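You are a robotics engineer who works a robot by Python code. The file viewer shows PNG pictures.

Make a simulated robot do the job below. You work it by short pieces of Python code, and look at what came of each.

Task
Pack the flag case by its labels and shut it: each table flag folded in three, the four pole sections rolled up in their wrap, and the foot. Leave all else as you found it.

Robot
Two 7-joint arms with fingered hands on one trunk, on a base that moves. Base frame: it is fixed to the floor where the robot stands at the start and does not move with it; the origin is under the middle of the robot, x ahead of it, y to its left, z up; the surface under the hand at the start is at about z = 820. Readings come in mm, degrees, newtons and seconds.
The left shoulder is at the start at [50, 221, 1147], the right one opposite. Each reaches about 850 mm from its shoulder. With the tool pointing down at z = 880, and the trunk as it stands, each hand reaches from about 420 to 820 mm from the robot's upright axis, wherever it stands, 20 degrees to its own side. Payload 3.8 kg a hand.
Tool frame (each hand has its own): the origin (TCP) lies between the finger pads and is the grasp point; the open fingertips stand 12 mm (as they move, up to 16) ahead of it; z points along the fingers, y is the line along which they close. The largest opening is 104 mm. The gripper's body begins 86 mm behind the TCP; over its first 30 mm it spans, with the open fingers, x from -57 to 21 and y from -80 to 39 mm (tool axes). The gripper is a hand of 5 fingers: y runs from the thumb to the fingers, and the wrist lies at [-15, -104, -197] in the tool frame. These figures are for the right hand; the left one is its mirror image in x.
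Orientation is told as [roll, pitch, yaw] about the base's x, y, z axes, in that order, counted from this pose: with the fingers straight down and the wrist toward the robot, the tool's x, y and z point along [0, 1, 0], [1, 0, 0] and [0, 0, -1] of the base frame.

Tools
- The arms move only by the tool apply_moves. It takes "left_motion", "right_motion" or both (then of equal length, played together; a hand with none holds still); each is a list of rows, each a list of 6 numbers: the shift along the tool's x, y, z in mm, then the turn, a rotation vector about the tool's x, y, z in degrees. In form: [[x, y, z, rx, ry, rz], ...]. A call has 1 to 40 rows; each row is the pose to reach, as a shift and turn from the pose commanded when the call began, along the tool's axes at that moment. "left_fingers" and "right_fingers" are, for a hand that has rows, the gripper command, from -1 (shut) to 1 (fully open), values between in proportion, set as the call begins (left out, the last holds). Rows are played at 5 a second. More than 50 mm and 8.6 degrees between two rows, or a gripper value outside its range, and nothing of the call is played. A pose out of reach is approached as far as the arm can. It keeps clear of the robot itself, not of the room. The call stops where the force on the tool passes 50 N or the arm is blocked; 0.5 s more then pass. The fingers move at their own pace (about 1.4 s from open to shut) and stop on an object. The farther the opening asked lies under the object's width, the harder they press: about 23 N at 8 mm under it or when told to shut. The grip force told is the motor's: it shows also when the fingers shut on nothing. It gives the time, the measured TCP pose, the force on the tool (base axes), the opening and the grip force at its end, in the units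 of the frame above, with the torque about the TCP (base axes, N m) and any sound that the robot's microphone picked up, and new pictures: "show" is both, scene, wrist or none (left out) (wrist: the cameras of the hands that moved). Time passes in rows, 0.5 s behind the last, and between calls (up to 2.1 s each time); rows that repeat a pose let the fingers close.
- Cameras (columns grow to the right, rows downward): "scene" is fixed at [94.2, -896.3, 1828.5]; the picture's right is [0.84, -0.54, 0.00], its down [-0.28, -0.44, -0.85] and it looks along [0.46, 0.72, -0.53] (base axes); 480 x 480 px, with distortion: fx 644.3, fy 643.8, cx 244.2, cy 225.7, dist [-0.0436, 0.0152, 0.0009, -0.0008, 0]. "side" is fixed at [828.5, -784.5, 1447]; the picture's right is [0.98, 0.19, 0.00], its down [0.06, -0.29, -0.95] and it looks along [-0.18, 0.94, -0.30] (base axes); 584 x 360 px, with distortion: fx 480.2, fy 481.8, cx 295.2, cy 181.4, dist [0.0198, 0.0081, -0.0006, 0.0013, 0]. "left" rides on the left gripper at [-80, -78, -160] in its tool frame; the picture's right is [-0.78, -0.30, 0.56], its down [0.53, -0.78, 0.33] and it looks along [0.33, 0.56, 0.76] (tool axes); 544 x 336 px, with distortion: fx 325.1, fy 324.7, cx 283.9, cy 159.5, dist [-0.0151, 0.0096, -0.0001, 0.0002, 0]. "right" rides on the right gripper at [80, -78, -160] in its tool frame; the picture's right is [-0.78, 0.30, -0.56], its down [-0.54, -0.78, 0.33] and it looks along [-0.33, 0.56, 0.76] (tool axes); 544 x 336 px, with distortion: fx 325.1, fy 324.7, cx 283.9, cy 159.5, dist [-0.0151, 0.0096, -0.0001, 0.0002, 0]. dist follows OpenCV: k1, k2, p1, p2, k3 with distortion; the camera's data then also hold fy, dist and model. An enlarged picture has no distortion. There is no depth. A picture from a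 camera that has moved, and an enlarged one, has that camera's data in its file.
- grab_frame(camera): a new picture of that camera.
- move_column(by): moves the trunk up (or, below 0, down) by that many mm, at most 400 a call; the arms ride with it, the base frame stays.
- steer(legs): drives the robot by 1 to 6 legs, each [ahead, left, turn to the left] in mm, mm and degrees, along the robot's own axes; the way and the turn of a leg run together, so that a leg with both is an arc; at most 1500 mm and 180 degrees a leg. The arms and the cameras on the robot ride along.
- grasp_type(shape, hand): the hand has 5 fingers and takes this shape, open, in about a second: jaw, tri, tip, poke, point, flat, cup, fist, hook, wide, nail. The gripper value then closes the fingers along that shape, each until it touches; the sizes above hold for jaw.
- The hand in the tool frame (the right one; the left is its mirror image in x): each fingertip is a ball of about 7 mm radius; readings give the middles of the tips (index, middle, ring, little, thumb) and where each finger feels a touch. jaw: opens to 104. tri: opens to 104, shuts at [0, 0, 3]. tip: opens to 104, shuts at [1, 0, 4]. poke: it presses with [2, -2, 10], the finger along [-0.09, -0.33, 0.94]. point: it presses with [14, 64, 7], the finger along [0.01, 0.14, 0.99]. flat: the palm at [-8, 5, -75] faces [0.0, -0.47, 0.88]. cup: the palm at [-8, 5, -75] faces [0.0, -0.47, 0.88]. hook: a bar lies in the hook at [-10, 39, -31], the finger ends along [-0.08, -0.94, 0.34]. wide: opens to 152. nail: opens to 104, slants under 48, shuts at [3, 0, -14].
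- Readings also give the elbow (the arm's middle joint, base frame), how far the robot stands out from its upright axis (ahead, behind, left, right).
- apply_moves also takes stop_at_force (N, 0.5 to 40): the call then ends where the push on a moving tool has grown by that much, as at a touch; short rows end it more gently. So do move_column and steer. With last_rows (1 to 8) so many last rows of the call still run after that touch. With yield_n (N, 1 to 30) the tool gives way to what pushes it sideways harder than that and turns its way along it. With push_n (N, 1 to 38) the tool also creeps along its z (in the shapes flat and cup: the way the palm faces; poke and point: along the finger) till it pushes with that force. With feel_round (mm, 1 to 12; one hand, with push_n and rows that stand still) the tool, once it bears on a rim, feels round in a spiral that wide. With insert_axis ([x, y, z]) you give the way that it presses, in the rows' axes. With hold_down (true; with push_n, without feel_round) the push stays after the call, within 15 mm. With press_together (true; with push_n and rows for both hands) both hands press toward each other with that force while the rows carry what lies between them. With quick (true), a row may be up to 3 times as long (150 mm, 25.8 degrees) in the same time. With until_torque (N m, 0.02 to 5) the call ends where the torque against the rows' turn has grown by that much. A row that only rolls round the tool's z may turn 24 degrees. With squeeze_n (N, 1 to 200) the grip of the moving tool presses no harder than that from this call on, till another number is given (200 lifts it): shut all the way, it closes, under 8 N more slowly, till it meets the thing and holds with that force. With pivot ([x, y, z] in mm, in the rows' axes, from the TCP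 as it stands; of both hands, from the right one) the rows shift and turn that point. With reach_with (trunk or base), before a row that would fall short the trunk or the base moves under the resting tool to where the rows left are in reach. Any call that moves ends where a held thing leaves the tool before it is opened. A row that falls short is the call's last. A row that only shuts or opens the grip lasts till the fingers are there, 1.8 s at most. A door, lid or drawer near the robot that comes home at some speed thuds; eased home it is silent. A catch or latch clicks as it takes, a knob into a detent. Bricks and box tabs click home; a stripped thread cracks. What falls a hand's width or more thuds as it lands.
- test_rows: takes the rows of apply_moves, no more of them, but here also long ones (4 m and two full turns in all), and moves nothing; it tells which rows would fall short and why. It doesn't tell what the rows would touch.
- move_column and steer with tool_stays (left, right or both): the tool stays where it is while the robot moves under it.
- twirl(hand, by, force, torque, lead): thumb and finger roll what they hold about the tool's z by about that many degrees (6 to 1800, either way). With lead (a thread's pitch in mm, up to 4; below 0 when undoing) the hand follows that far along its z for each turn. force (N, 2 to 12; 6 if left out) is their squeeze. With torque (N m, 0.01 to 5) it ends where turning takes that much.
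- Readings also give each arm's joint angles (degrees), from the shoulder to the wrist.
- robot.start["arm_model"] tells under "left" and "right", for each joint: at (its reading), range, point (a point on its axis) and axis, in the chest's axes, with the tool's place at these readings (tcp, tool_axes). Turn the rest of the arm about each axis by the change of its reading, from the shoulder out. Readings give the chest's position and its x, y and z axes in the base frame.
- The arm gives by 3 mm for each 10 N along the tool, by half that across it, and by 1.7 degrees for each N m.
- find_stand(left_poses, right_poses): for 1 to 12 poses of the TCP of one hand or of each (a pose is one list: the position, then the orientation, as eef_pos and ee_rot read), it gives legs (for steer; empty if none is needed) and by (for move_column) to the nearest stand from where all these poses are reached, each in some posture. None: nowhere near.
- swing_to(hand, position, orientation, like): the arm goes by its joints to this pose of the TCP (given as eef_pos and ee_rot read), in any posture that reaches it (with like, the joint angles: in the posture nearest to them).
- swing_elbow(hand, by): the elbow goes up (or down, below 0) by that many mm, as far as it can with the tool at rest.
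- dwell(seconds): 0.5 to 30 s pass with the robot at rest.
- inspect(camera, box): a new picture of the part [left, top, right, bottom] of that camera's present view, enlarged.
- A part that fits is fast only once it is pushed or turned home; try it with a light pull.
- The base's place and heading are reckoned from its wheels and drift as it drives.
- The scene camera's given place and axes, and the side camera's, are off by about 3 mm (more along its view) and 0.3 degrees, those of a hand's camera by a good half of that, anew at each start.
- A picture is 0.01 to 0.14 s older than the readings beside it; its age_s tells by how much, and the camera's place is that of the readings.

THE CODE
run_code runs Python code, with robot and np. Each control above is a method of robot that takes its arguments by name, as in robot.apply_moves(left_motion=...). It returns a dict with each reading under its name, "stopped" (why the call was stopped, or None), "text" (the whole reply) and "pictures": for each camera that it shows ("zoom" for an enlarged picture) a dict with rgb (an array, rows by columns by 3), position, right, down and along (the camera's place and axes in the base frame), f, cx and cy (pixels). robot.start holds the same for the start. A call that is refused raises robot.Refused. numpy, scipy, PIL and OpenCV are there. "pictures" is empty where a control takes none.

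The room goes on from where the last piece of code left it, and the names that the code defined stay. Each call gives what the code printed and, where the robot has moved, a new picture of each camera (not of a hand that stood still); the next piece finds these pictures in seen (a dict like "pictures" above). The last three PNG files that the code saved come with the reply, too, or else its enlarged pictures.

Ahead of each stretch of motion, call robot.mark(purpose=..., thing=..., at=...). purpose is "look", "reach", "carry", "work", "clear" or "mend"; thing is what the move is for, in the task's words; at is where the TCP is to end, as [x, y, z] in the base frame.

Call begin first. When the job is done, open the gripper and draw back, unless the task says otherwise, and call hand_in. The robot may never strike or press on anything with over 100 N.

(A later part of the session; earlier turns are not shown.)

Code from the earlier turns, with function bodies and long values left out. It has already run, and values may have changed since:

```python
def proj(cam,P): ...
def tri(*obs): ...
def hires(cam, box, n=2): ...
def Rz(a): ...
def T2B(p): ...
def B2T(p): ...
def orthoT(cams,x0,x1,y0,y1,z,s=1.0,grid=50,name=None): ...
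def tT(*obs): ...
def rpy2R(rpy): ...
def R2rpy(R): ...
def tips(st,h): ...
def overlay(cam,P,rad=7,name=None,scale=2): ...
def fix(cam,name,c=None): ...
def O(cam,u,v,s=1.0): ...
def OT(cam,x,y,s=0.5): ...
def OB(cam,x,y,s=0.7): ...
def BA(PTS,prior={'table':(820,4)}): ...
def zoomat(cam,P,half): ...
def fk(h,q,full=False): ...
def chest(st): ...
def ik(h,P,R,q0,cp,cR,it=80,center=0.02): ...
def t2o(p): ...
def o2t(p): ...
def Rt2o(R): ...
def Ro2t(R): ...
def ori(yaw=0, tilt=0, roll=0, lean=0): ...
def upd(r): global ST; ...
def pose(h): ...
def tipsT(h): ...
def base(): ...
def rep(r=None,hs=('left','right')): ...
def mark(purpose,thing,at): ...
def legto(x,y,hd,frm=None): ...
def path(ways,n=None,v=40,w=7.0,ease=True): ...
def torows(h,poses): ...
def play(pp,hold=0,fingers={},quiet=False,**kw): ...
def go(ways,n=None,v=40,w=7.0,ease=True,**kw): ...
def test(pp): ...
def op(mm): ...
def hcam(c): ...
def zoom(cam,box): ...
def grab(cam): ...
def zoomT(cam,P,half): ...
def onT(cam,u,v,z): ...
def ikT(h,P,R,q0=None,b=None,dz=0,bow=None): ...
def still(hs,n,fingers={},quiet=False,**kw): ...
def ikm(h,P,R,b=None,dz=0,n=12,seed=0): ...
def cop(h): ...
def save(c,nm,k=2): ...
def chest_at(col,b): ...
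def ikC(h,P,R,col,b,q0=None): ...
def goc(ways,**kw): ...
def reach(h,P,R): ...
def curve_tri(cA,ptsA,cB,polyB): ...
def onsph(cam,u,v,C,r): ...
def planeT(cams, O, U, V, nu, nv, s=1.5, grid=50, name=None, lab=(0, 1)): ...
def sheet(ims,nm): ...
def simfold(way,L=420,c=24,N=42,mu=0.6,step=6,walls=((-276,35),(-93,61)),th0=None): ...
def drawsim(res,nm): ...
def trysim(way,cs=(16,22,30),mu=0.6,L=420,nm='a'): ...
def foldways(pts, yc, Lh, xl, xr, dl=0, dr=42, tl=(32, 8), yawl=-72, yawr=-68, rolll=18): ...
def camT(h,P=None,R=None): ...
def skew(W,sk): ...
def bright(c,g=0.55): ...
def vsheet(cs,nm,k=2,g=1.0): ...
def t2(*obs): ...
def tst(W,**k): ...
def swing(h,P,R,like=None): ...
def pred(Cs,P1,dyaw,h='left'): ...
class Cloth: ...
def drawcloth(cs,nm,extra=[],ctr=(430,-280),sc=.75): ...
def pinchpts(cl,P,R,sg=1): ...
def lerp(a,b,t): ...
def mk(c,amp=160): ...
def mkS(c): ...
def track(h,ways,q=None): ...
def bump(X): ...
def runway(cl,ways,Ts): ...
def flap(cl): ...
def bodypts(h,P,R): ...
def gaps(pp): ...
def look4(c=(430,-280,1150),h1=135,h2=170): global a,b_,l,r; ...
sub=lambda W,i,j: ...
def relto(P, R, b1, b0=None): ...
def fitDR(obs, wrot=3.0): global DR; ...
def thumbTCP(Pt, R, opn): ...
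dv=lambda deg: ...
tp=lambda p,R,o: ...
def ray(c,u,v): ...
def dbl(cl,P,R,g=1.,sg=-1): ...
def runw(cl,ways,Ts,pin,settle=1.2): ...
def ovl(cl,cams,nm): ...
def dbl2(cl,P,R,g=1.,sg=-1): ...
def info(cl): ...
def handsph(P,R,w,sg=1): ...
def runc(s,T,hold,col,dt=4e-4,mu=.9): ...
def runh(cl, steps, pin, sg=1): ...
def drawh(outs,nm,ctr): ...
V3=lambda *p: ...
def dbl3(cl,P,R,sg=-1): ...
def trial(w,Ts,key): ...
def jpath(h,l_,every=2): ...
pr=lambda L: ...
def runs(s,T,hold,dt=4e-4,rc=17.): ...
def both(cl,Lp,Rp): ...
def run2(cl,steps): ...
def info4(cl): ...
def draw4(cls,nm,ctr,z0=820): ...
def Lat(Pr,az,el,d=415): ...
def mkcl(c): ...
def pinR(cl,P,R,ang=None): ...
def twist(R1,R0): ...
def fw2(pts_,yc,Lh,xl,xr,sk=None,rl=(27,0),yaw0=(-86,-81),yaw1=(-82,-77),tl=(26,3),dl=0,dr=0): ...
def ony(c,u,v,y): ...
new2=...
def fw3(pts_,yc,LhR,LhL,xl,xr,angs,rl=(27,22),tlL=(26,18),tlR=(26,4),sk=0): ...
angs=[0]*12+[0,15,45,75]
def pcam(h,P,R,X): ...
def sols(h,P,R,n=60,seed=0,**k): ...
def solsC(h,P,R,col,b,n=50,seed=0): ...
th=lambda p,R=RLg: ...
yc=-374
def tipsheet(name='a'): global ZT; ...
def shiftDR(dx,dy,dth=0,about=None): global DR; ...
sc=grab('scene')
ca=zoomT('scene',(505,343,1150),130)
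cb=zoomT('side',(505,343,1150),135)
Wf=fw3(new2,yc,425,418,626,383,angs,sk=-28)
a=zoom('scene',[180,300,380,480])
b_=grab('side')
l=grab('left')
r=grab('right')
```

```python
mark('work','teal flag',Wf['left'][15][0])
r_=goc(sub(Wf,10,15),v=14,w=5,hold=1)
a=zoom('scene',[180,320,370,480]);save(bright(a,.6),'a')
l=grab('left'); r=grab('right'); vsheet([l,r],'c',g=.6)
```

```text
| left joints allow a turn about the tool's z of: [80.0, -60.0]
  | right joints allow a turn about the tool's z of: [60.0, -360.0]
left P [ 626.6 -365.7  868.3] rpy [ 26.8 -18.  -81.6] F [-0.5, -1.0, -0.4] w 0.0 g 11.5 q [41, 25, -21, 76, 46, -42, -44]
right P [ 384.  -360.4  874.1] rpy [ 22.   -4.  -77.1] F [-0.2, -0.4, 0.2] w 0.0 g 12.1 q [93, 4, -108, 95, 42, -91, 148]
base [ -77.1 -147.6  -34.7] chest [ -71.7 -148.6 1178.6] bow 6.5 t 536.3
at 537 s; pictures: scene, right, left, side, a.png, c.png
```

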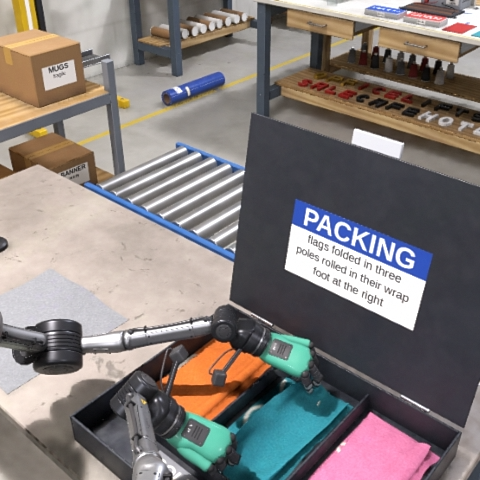

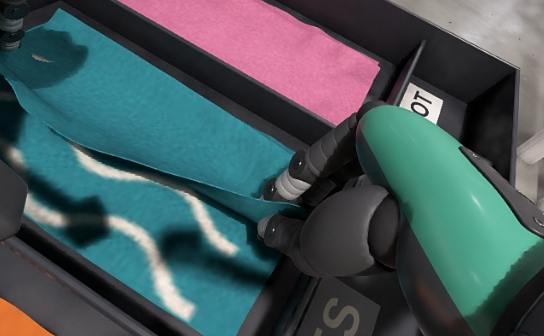

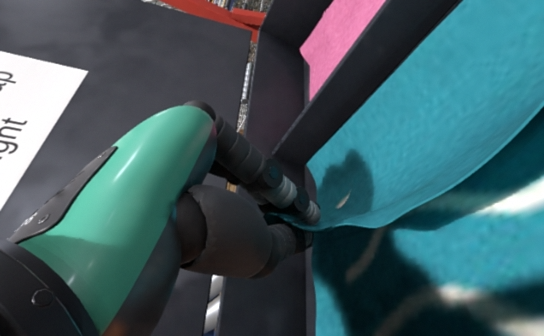

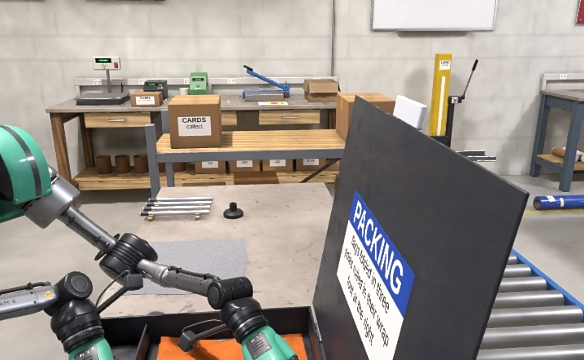

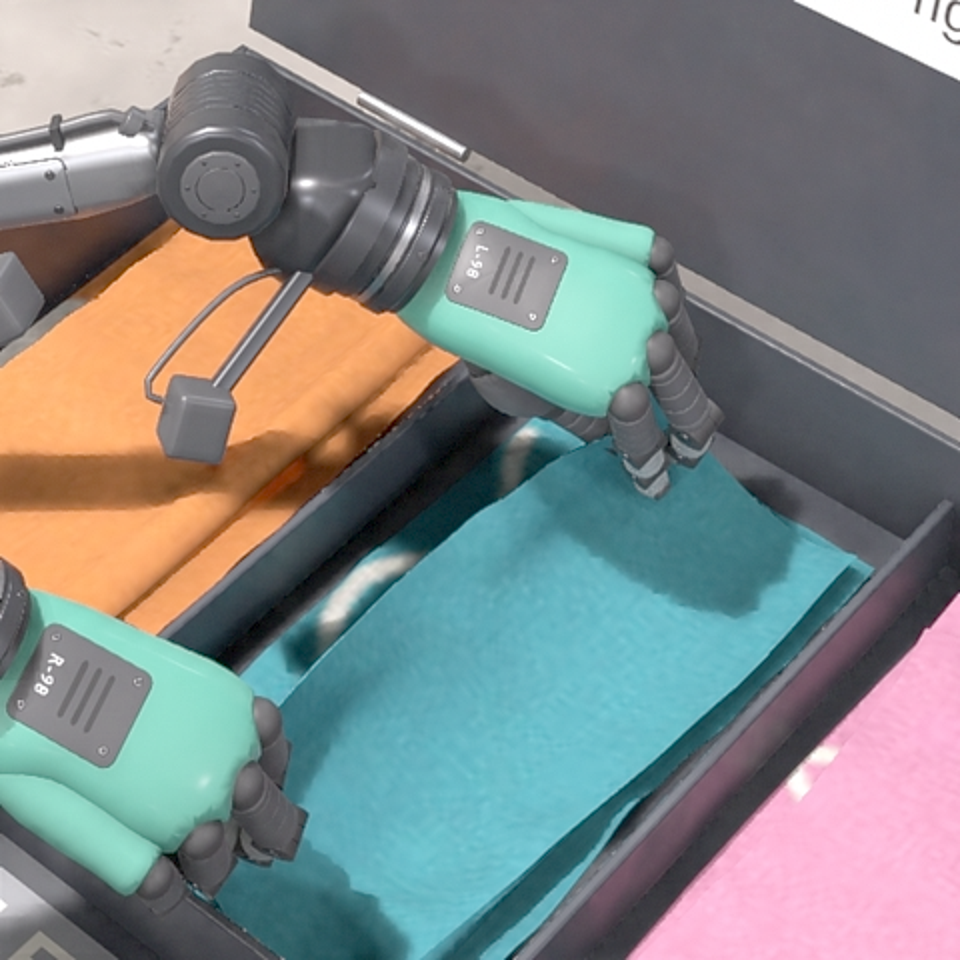

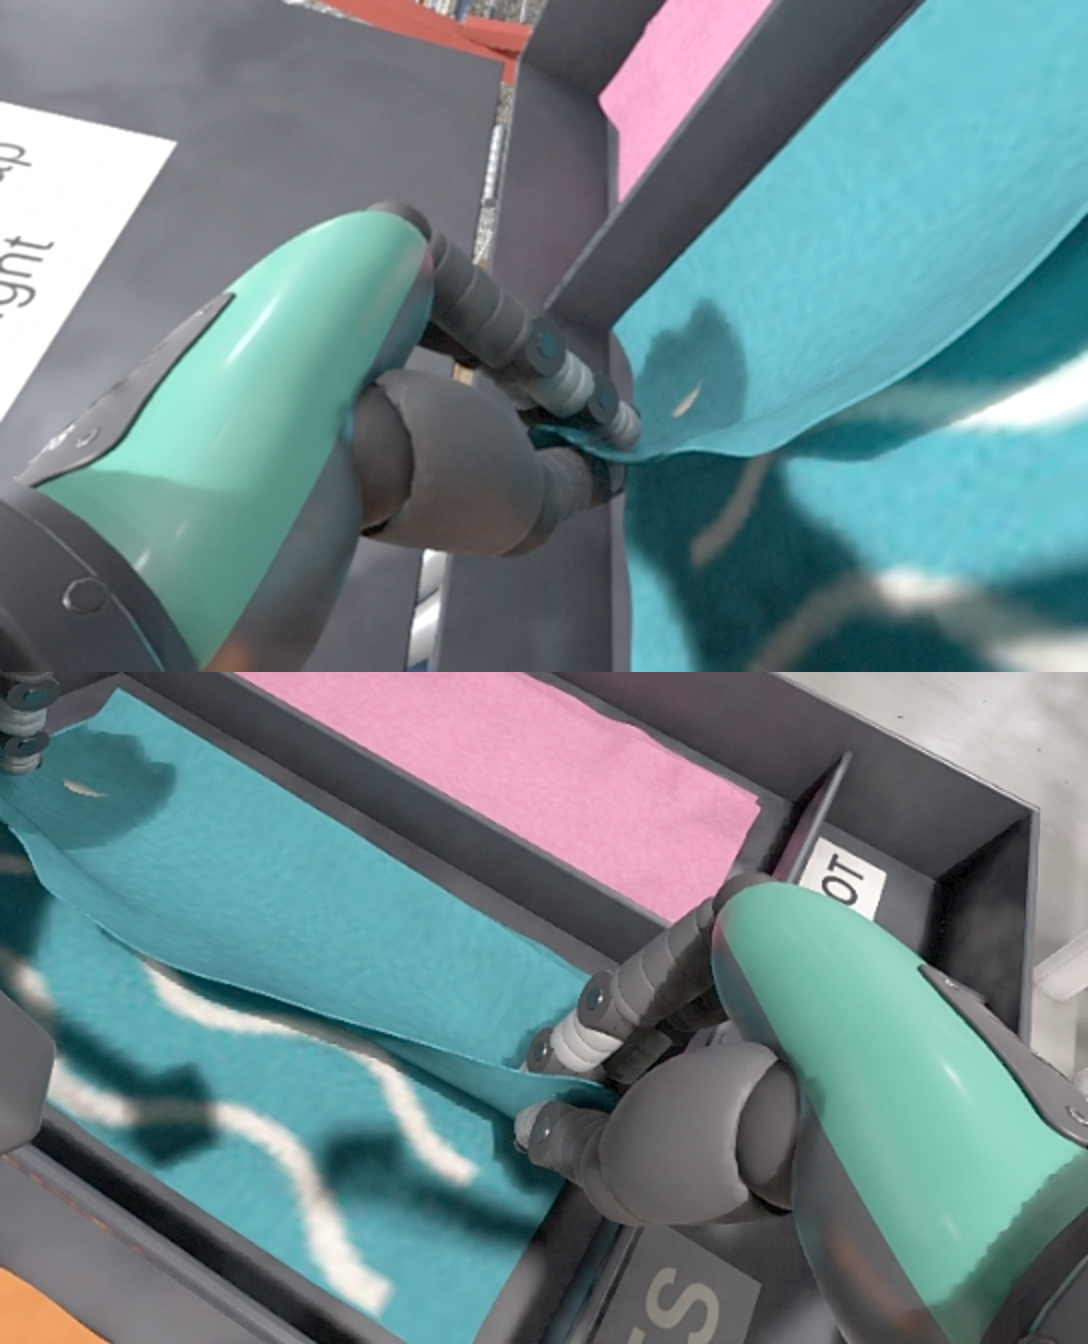

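```python
for nm,uv,z in [('c2',(853,557),836),('c2',(700,720),836),('c2',(570,830),836),('c2',(430,950),836),('hem',(872,570),829),('hem',(640,797),831),('hem',(510,950),829),('c1',(530,420),833),('c1',(400,535),833),('c1',(280,640),833)]: print(nm,onT(a,uv[0]/2,uv[1]/2,z).round())
for uv in [(120,688-672),(350,830-672),(590,975-672),(470,1340-672),(300,1290-672),(60,1130-672)]: print(onT(r,uv[0]/2,uv[1]/2,835).round())
```

```text
c2 [ 659. -445.  836.]
c2 [ 553. -446.  836.]
c2 [ 481. -440.  836.]
c2 [ 408. -433.  836.]
hem [ 664. -452.  829.]
hem [ 513. -448.  831.]
hem [ 431. -451.  829.]
c1 [ 636. -299.  833.]
c1 [ 551. -299.  833.]
c1 [ 478. -299.  833.]
[ 667. -443.  835.]
[ 531. -443.  835.]
[ 405. -445.  835.]
[ 370. -304.  835.]
[ 419. -289.  835.]
[ 506. -286.  835.]
at 537 s; pictures: none, as the robot has not moved
```

```python
r_=goc({'left':[(V3(626,-341,851.5),Wf['left'][15][1])],'right':[(V3(384,-335,853.5),Wf['right'][15][1])]},n=4,hold=1,stop_at_force=6)
a=zoom('scene',[180,320,370,480]);save(bright(a,.6),'a')
l=grab('left'); r=grab('right'); vsheet([l,r],'c',g=.6)
```

```text
| right_touch: [-, -, [-32.3, 17.1, -28.4], -, -]
  | left joints allow a turn about the tool's z of: [90.0, -60.0]
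  | right joints allow a turn about the tool's z of: [60.0, -360.0]
left P [ 625.9 -341.1  851. ] rpy [ 27.2 -17.8 -81.9] F [-0.6, 0.7, -0.7] w 0.0 g 12.5 q [37, 28, -20, 78, 49, -41, -47]
right P [ 383.8 -334.5  853.3] rpy [ 22.   -3.8 -77.1] F [-0.1, -0.4, 0.0] w 0.0 g 5.4 q [90, 0, -108, 91, 41, -92, 150]
base [ -77.1 -147.6  -34.7] chest [ -71.8 -148.7 1178.6] bow 6.5 t 538.6
at 539 s; pictures: scene, right, left, side, a.png, c.png
```

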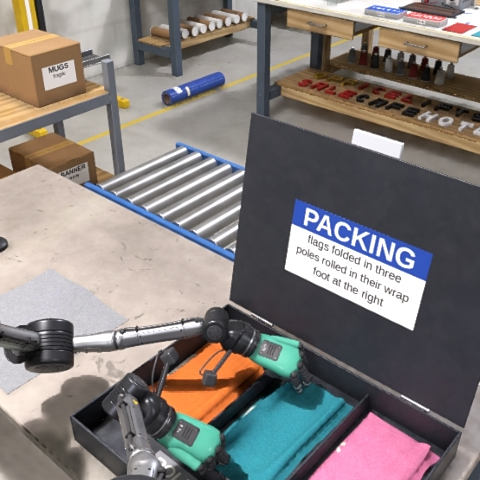

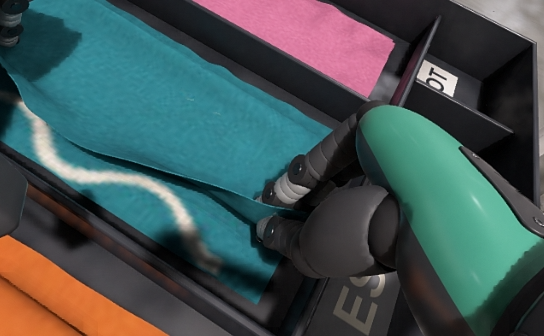

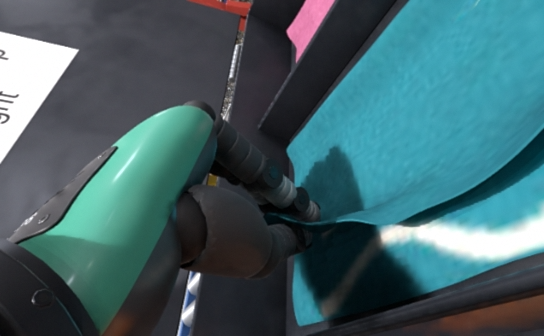

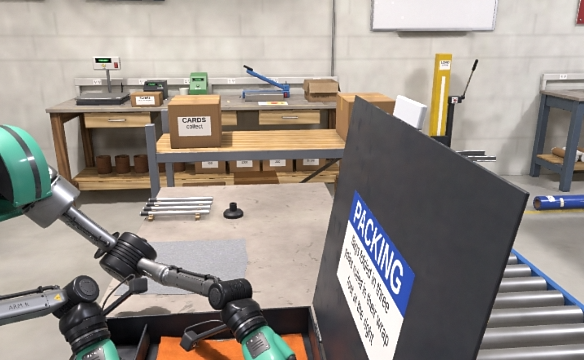

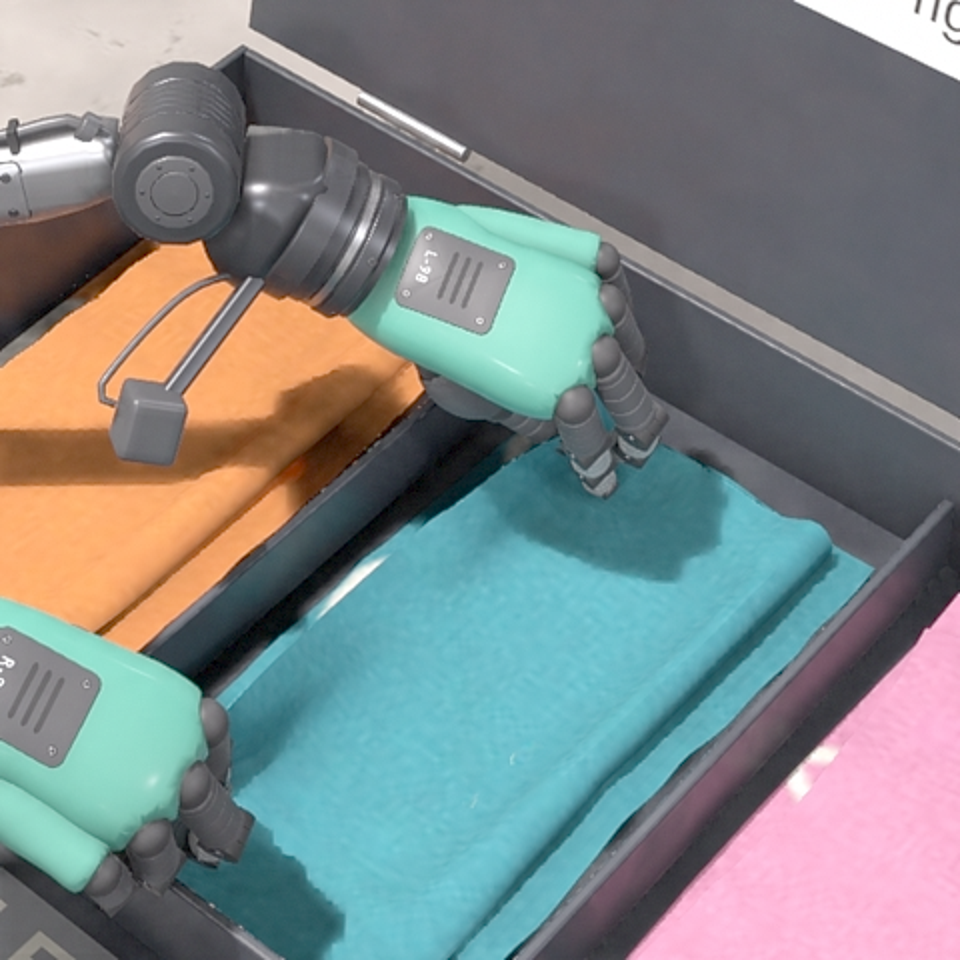

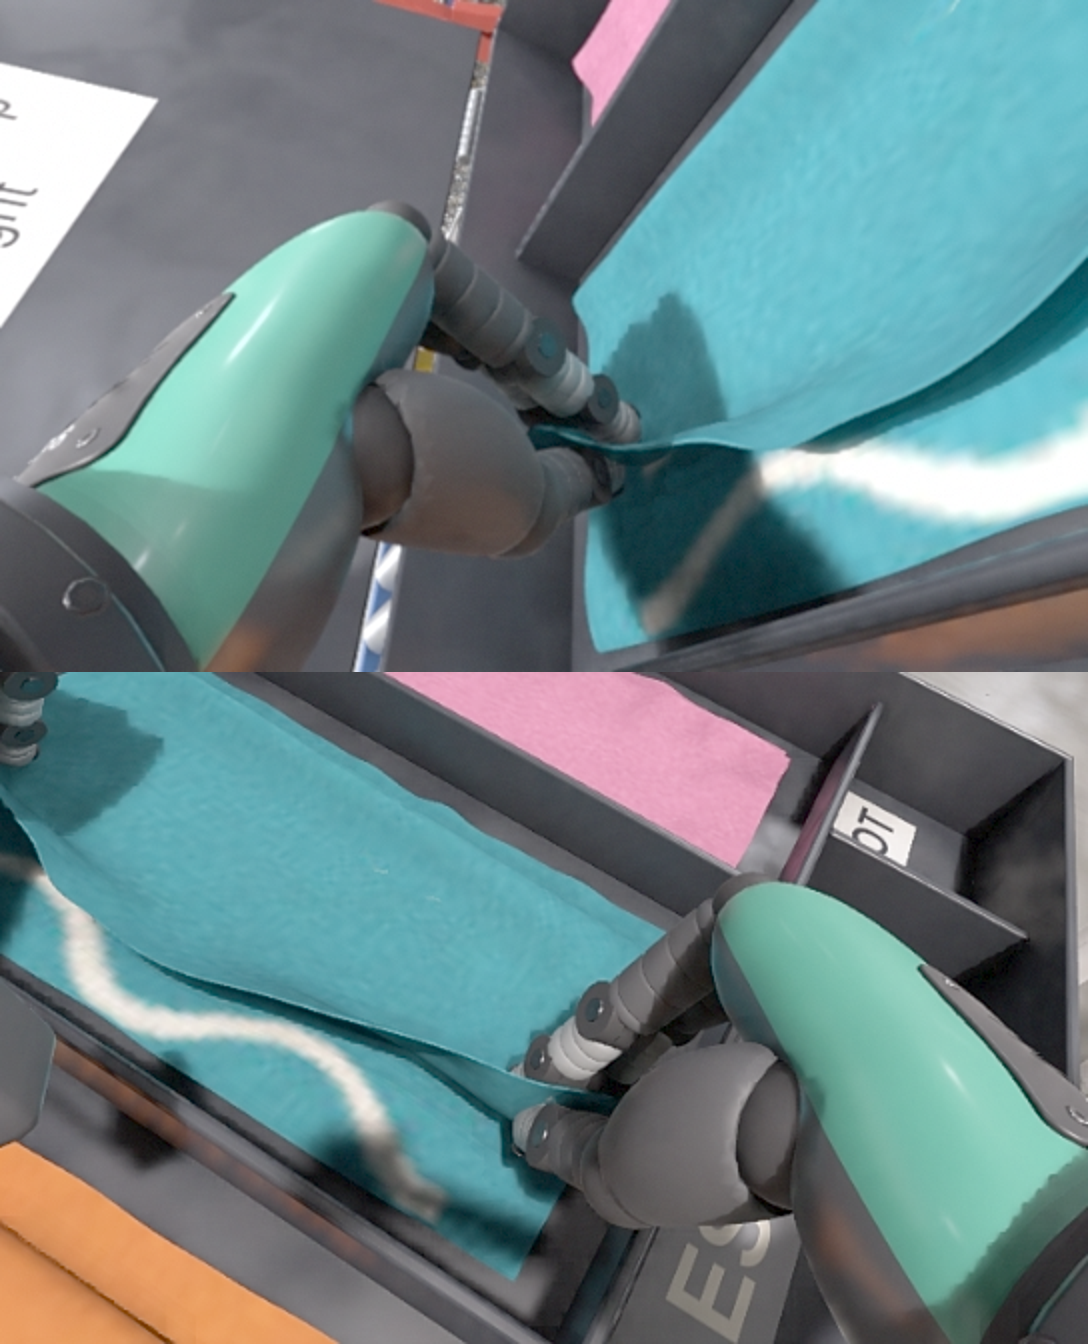

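```python
PL,RL=pose('left');PR,RR=pose('right')
mark('clear','teal flag',PL+[0,20,95])
r_=still(['left','right'],3,fingers={'left':op(16),'right':op(15)},quiet=True)
r_=goc({'left':[(PL+[0,5,14],RL),(PL+[-2,22,45],RL),(PL+[-6,34,100],RL)],'right':[(PR+[0,5,14],RR),(PR+[0,20,45],RR),(PR+[0,30,100],RR)]},v=16)
a=zoom('scene',[180,330,370,480]);save(bright(a,.6),'a')
l=grab('left'); r=grab('right'); vsheet([l,r],'c',g=.6)
```

```text
| left joints allow a turn about the tool's z of: [150.0, -90.0]
  | right joints allow a turn about the tool's z of: [40.0, -360.0]
left P [ 620.1 -307.9  950.6] rpy [ 27.2 -17.8 -81.9] F [0.1, -0.2, -0.7] w 18.8 g 0.0 q [39, 36, -16, 91, 51, -54, -39]
right P [ 383.3 -304.7  951.8] rpy [ 22.1  -3.8 -77.1] F [-1.1, -0.5, -1.2] w 14.7 g 0.1 q [94, -2, -96, 95, 45, -103, 144]
base [ -77.1 -147.6  -34.7] chest [ -71.8 -148.6 1178.8] bow 6.5 t 542.8
at 543 s; pictures: scene, right, left, side, a.png, c.png
```

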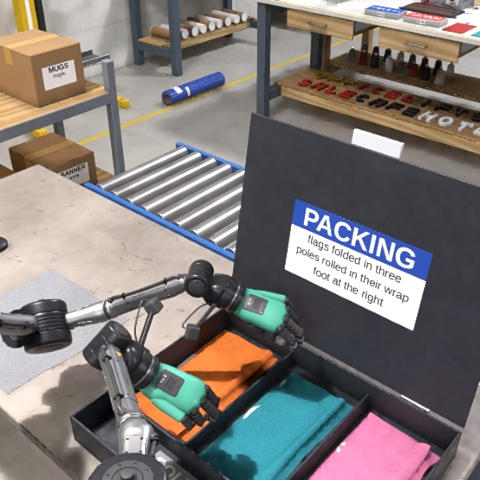

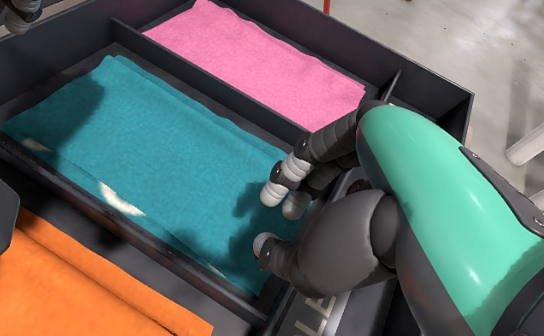

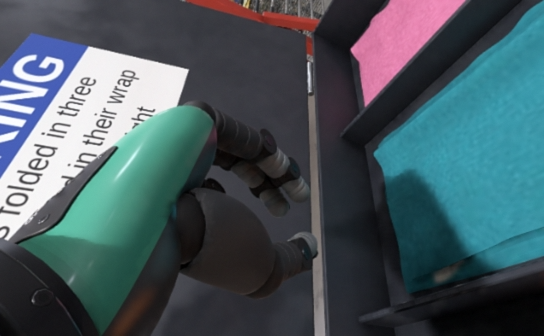

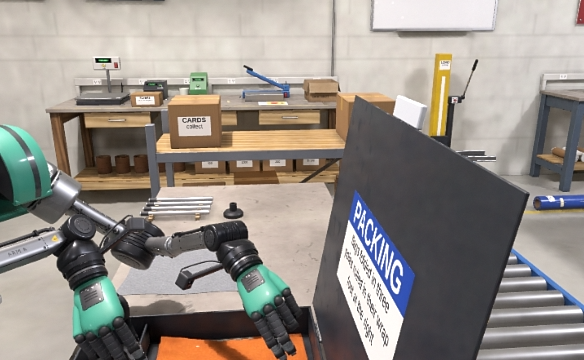

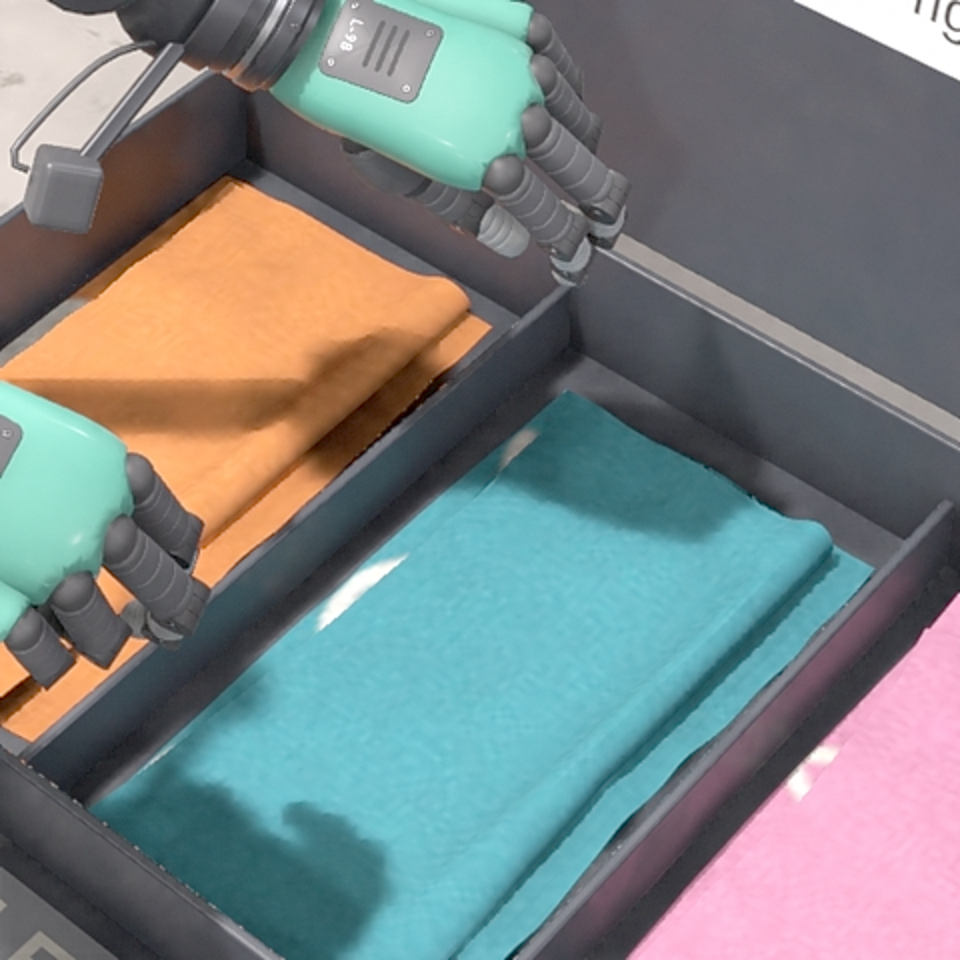

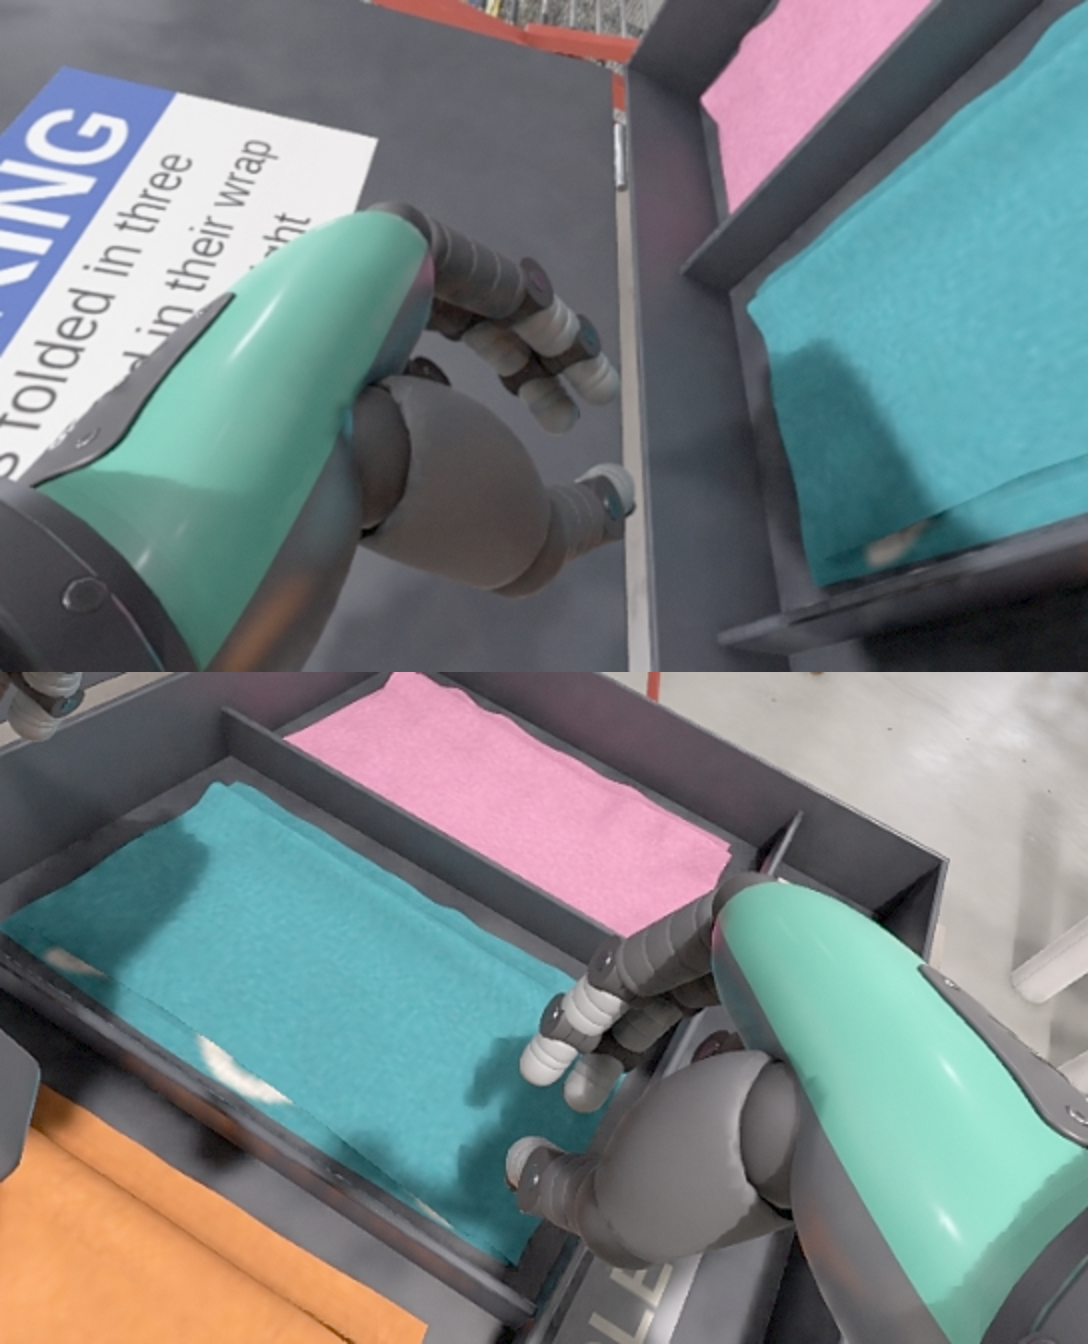

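```python
b_=zoomT('side',V3(350,690,845),42);save(bright(b_,.8),'a')
sw=zoomT('side',V3(390,276,820),85);save(bright(sw,.8),'b')
r=grab('right');orthoT([r],-1500,1000,-2500,500,0,s=.35,grid=250,name='c.png')
```

```text
at 543 s; pictures: a.png, b.png, c.png
```

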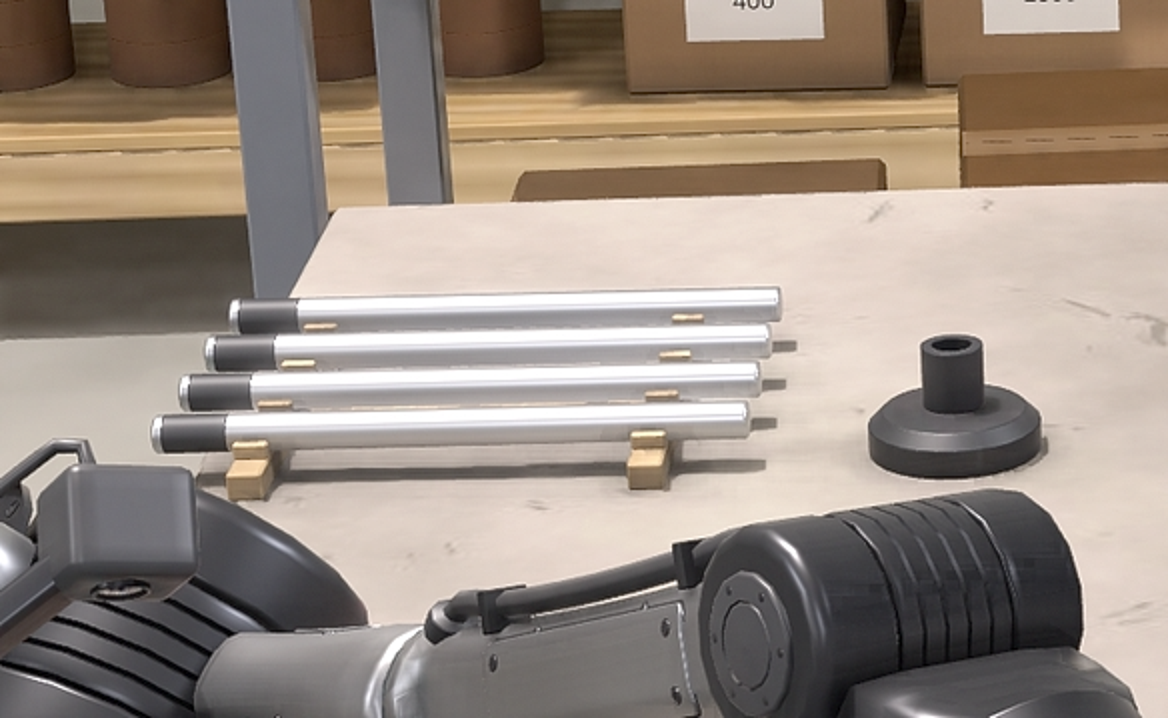

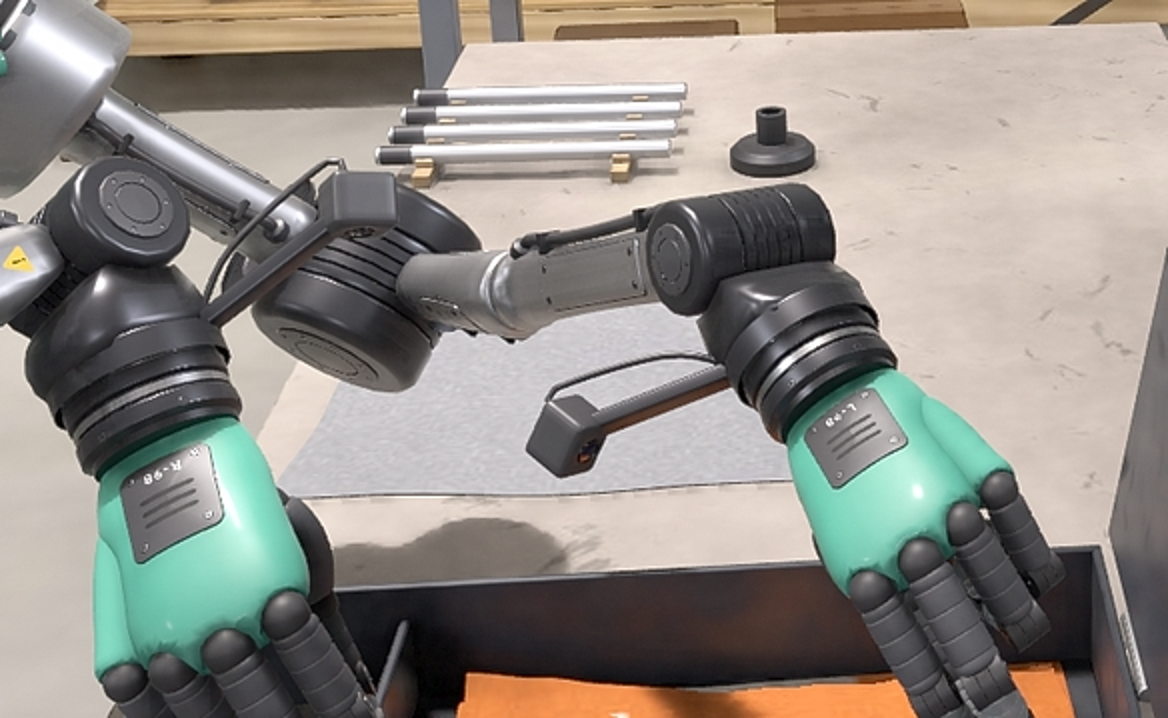

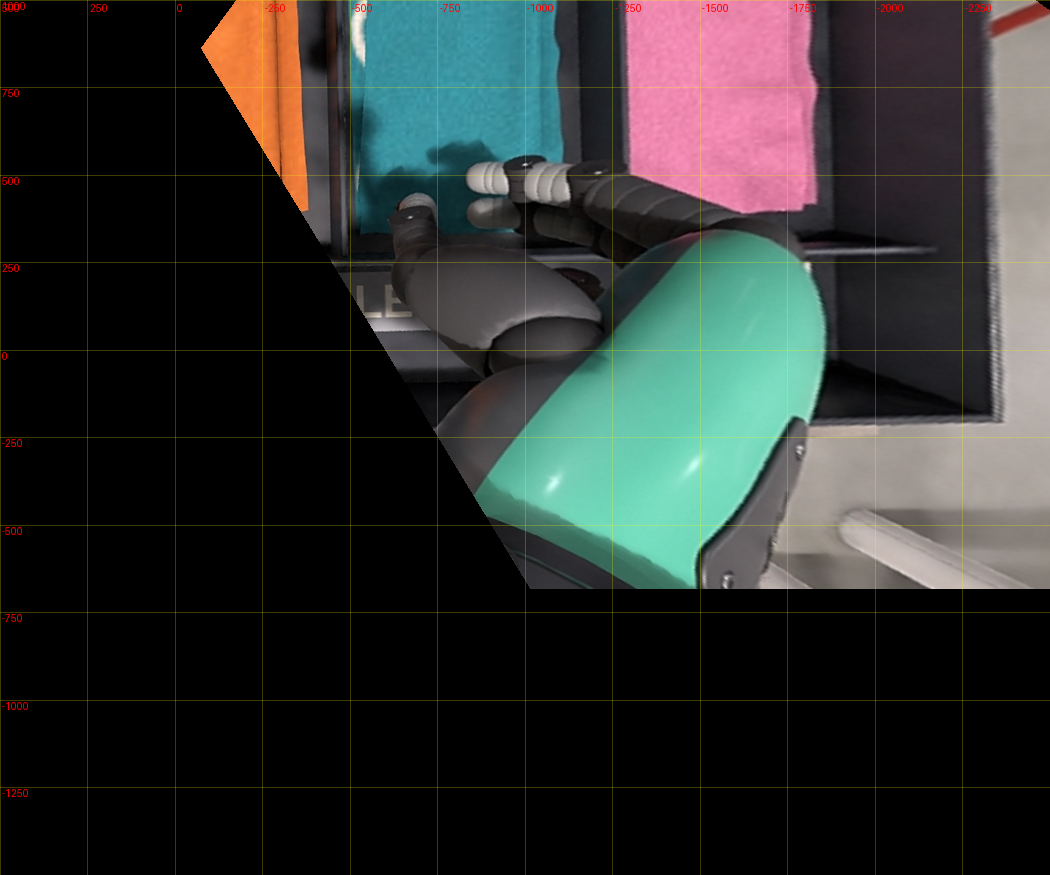

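```python
ends=[((152,432),(750,418)),((180,392),(761,379)),((206,352),(771,340)),((230,316),(781,304))]
for z in (842,846,850):
    E=[[onT(b_,u/2,v/2,z) for u,v in e] for e in ends];print(z,[(e[0][:2].round().tolist(),e[1][:2].round().tolist()) for e in E])
print('rack feet',onT(b_,248/2,498/2,819.5).round(),onT(b_,648/2,488/2,819.5).round())
bW=(-185,280,0)
Pl,Rl=relto((307,610,985),ori(88,0,0),bW);Pr,Rr=relto((285,60,1010),ori(10,0,0),bW);print(Pl,Pr)
W={'left':[(V3(575,-240,1000),ori(-20,8,12)),(Pl,Rl)],'right':[(V3(330,-420,1005),ori(-52,2,10)),(Pr,Rr)]}
print(tst(W),track('left',W['left']),track('right',W['right']),min(gaps(path(W))))
q=np.array(track('left',W['left'])[0],float)
for P_,o in [((307,625,848),(90,0,0)),((307,770,848),(90,0,0)),((390,276,832),(0,0,0)),((300,276,832),(0,0,0)),((254,381,832),(0,0,0)),((520,381,832),(0,0,0))]:
    print(P_,ikC('left',V3(*P_),ori(*o),22,bW,q))
```

```text
842 [([181.0, 628.0], [421.0, 622.0]), ([182.0, 674.0], [422.0, 668.0]), ([183.0, 723.0], [423.0, 716.0]), ([184.0, 770.0], [424.0, 763.0])]
846 [([183.0, 617.0], [422.0, 611.0]), ([185.0, 663.0], [423.0, 657.0]), ([186.0, 712.0], [424.0, 705.0]), ([187.0, 758.0], [425.0, 752.0])]
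850 [([186.0, 607.0], [423.0, 601.0]), ([187.0, 652.0], [424.0, 646.0]), ([188.0, 701.0], [425.0, 694.0]), ([189.0, 746.0], [426.0, 740.0])]
rack feet [221. 609. 820.] [381. 605. 820.]
[ 515.2 -156.7  985. ] [ 183.8 -596.1 1010. ]
every row is in reach ([114, 54, -110, 104, 72, -108, 133], 0, array([ 366.,   87., 1223.])) ([86, 75, -73, 128, 67, -70, 45], 0, array([-236., -637., 1165.])) 57
(307, 625, 848) ([87, 55, -99, 98, 56, -101, 136], 0.0, 0.0, array([  48.,  722., 1136.]), array([ 292.,  521., 1045.]))
(307, 770, 848) ([80, 68, -90, 90, 50, -91, 117], 0.0, 0.0, array([ -10.,  761., 1134.]), array([ 292.,  666., 1045.]))
(390, 276, 832) ([79, 20, -91, 85, 38, -69, 76], 0.0, 0.0, array([ 129.,  575., 1085.]), array([ 286.,  291., 1029.]))
(300, 276, 832) ([78, 27, -95, 106, 33, -78, 88], 0.0, 0.0, array([ 118.,  606., 1084.]), array([ 196.,  291., 1029.]))
(254, 381, 832) ([73, 50, -93, 125, 28, -76, 85], 0.0, 0.0, array([  52.,  705., 1086.]), array([ 150.,  396., 1029.]))
(520, 381, 832) ([80, 17, -85, 51, 51, -52, 46], 0.0, 0.0, array([ 135.,  558., 1092.]), array([ 416.,  396., 1029.]))
at 543 s; pictures: scene, side
```

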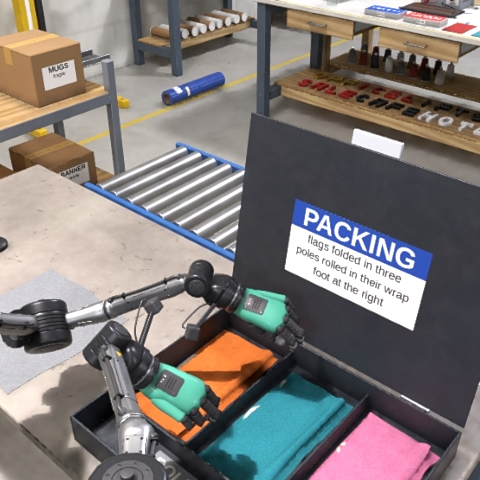

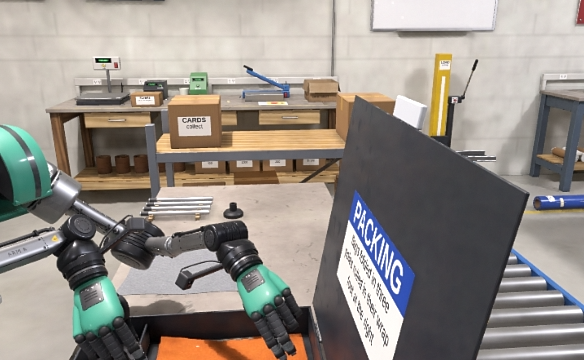

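```python
mark('reach','pole section',(301,625,845))
r_=goc(W,fingers={'left':op(32),'right':op(30)})
if r_ and not r_['stopped']:
    r_=upd(robot.steer(legs=[legto(*bW)]));rep(r_)
    l=grab('left');r=grab('right');vsheet([l,r],'c',g=.85)
    b_=grab('side');overlay(b_,T2B(np.vstack([tipsT('left'),tipsT('right')])),name='b.png')
```

```text
| left joints allow a turn about the tool's z of: [100.0, -20.0]
  | right joints allow a turn about the tool's z of: [130.0, -200.0]
left P [ 515.9 -155.5  985.1] rpy [-0.1  0.1 53.1] F [0.6, 0.3, 0.6] w 32.9 g 0.1 q [43, -14, 11, 104, -64, -115, 45]
right P [ 184.1 -596.6 1008.5] rpy [  0.1   0.  -24.8] F [-0.6, 1.1, 0.7] w 28.8 g 0.1 q [105, 76, -94, 128, 69, -66, 47]
base [ -77.1 -147.5  -34.7] chest [ -71.9 -148.6 1178.9] bow 6.5 t 547.7
left P [299.2 614.1 985.5] rpy [-0.1  0.  88.6] F [0.1, 0.1, -0.5] w 32.9 g 0.1 q [43, -14, 10, 104, -64, -115, 45]
right P [ 285.9   61.8 1009.4] rpy [ 0.   0.  10.8] F [0.8, 0.4, -0.1] w 28.8 g 0.0 q [106, 75, -93, 128, 69, -66, 47]
base [-186.3  279.2    1. ] chest [-182.9  278.2 1177.7] bow 6.5 t 551.0
at 551 s; pictures: scene, right, left, side, c.png, b.png
```

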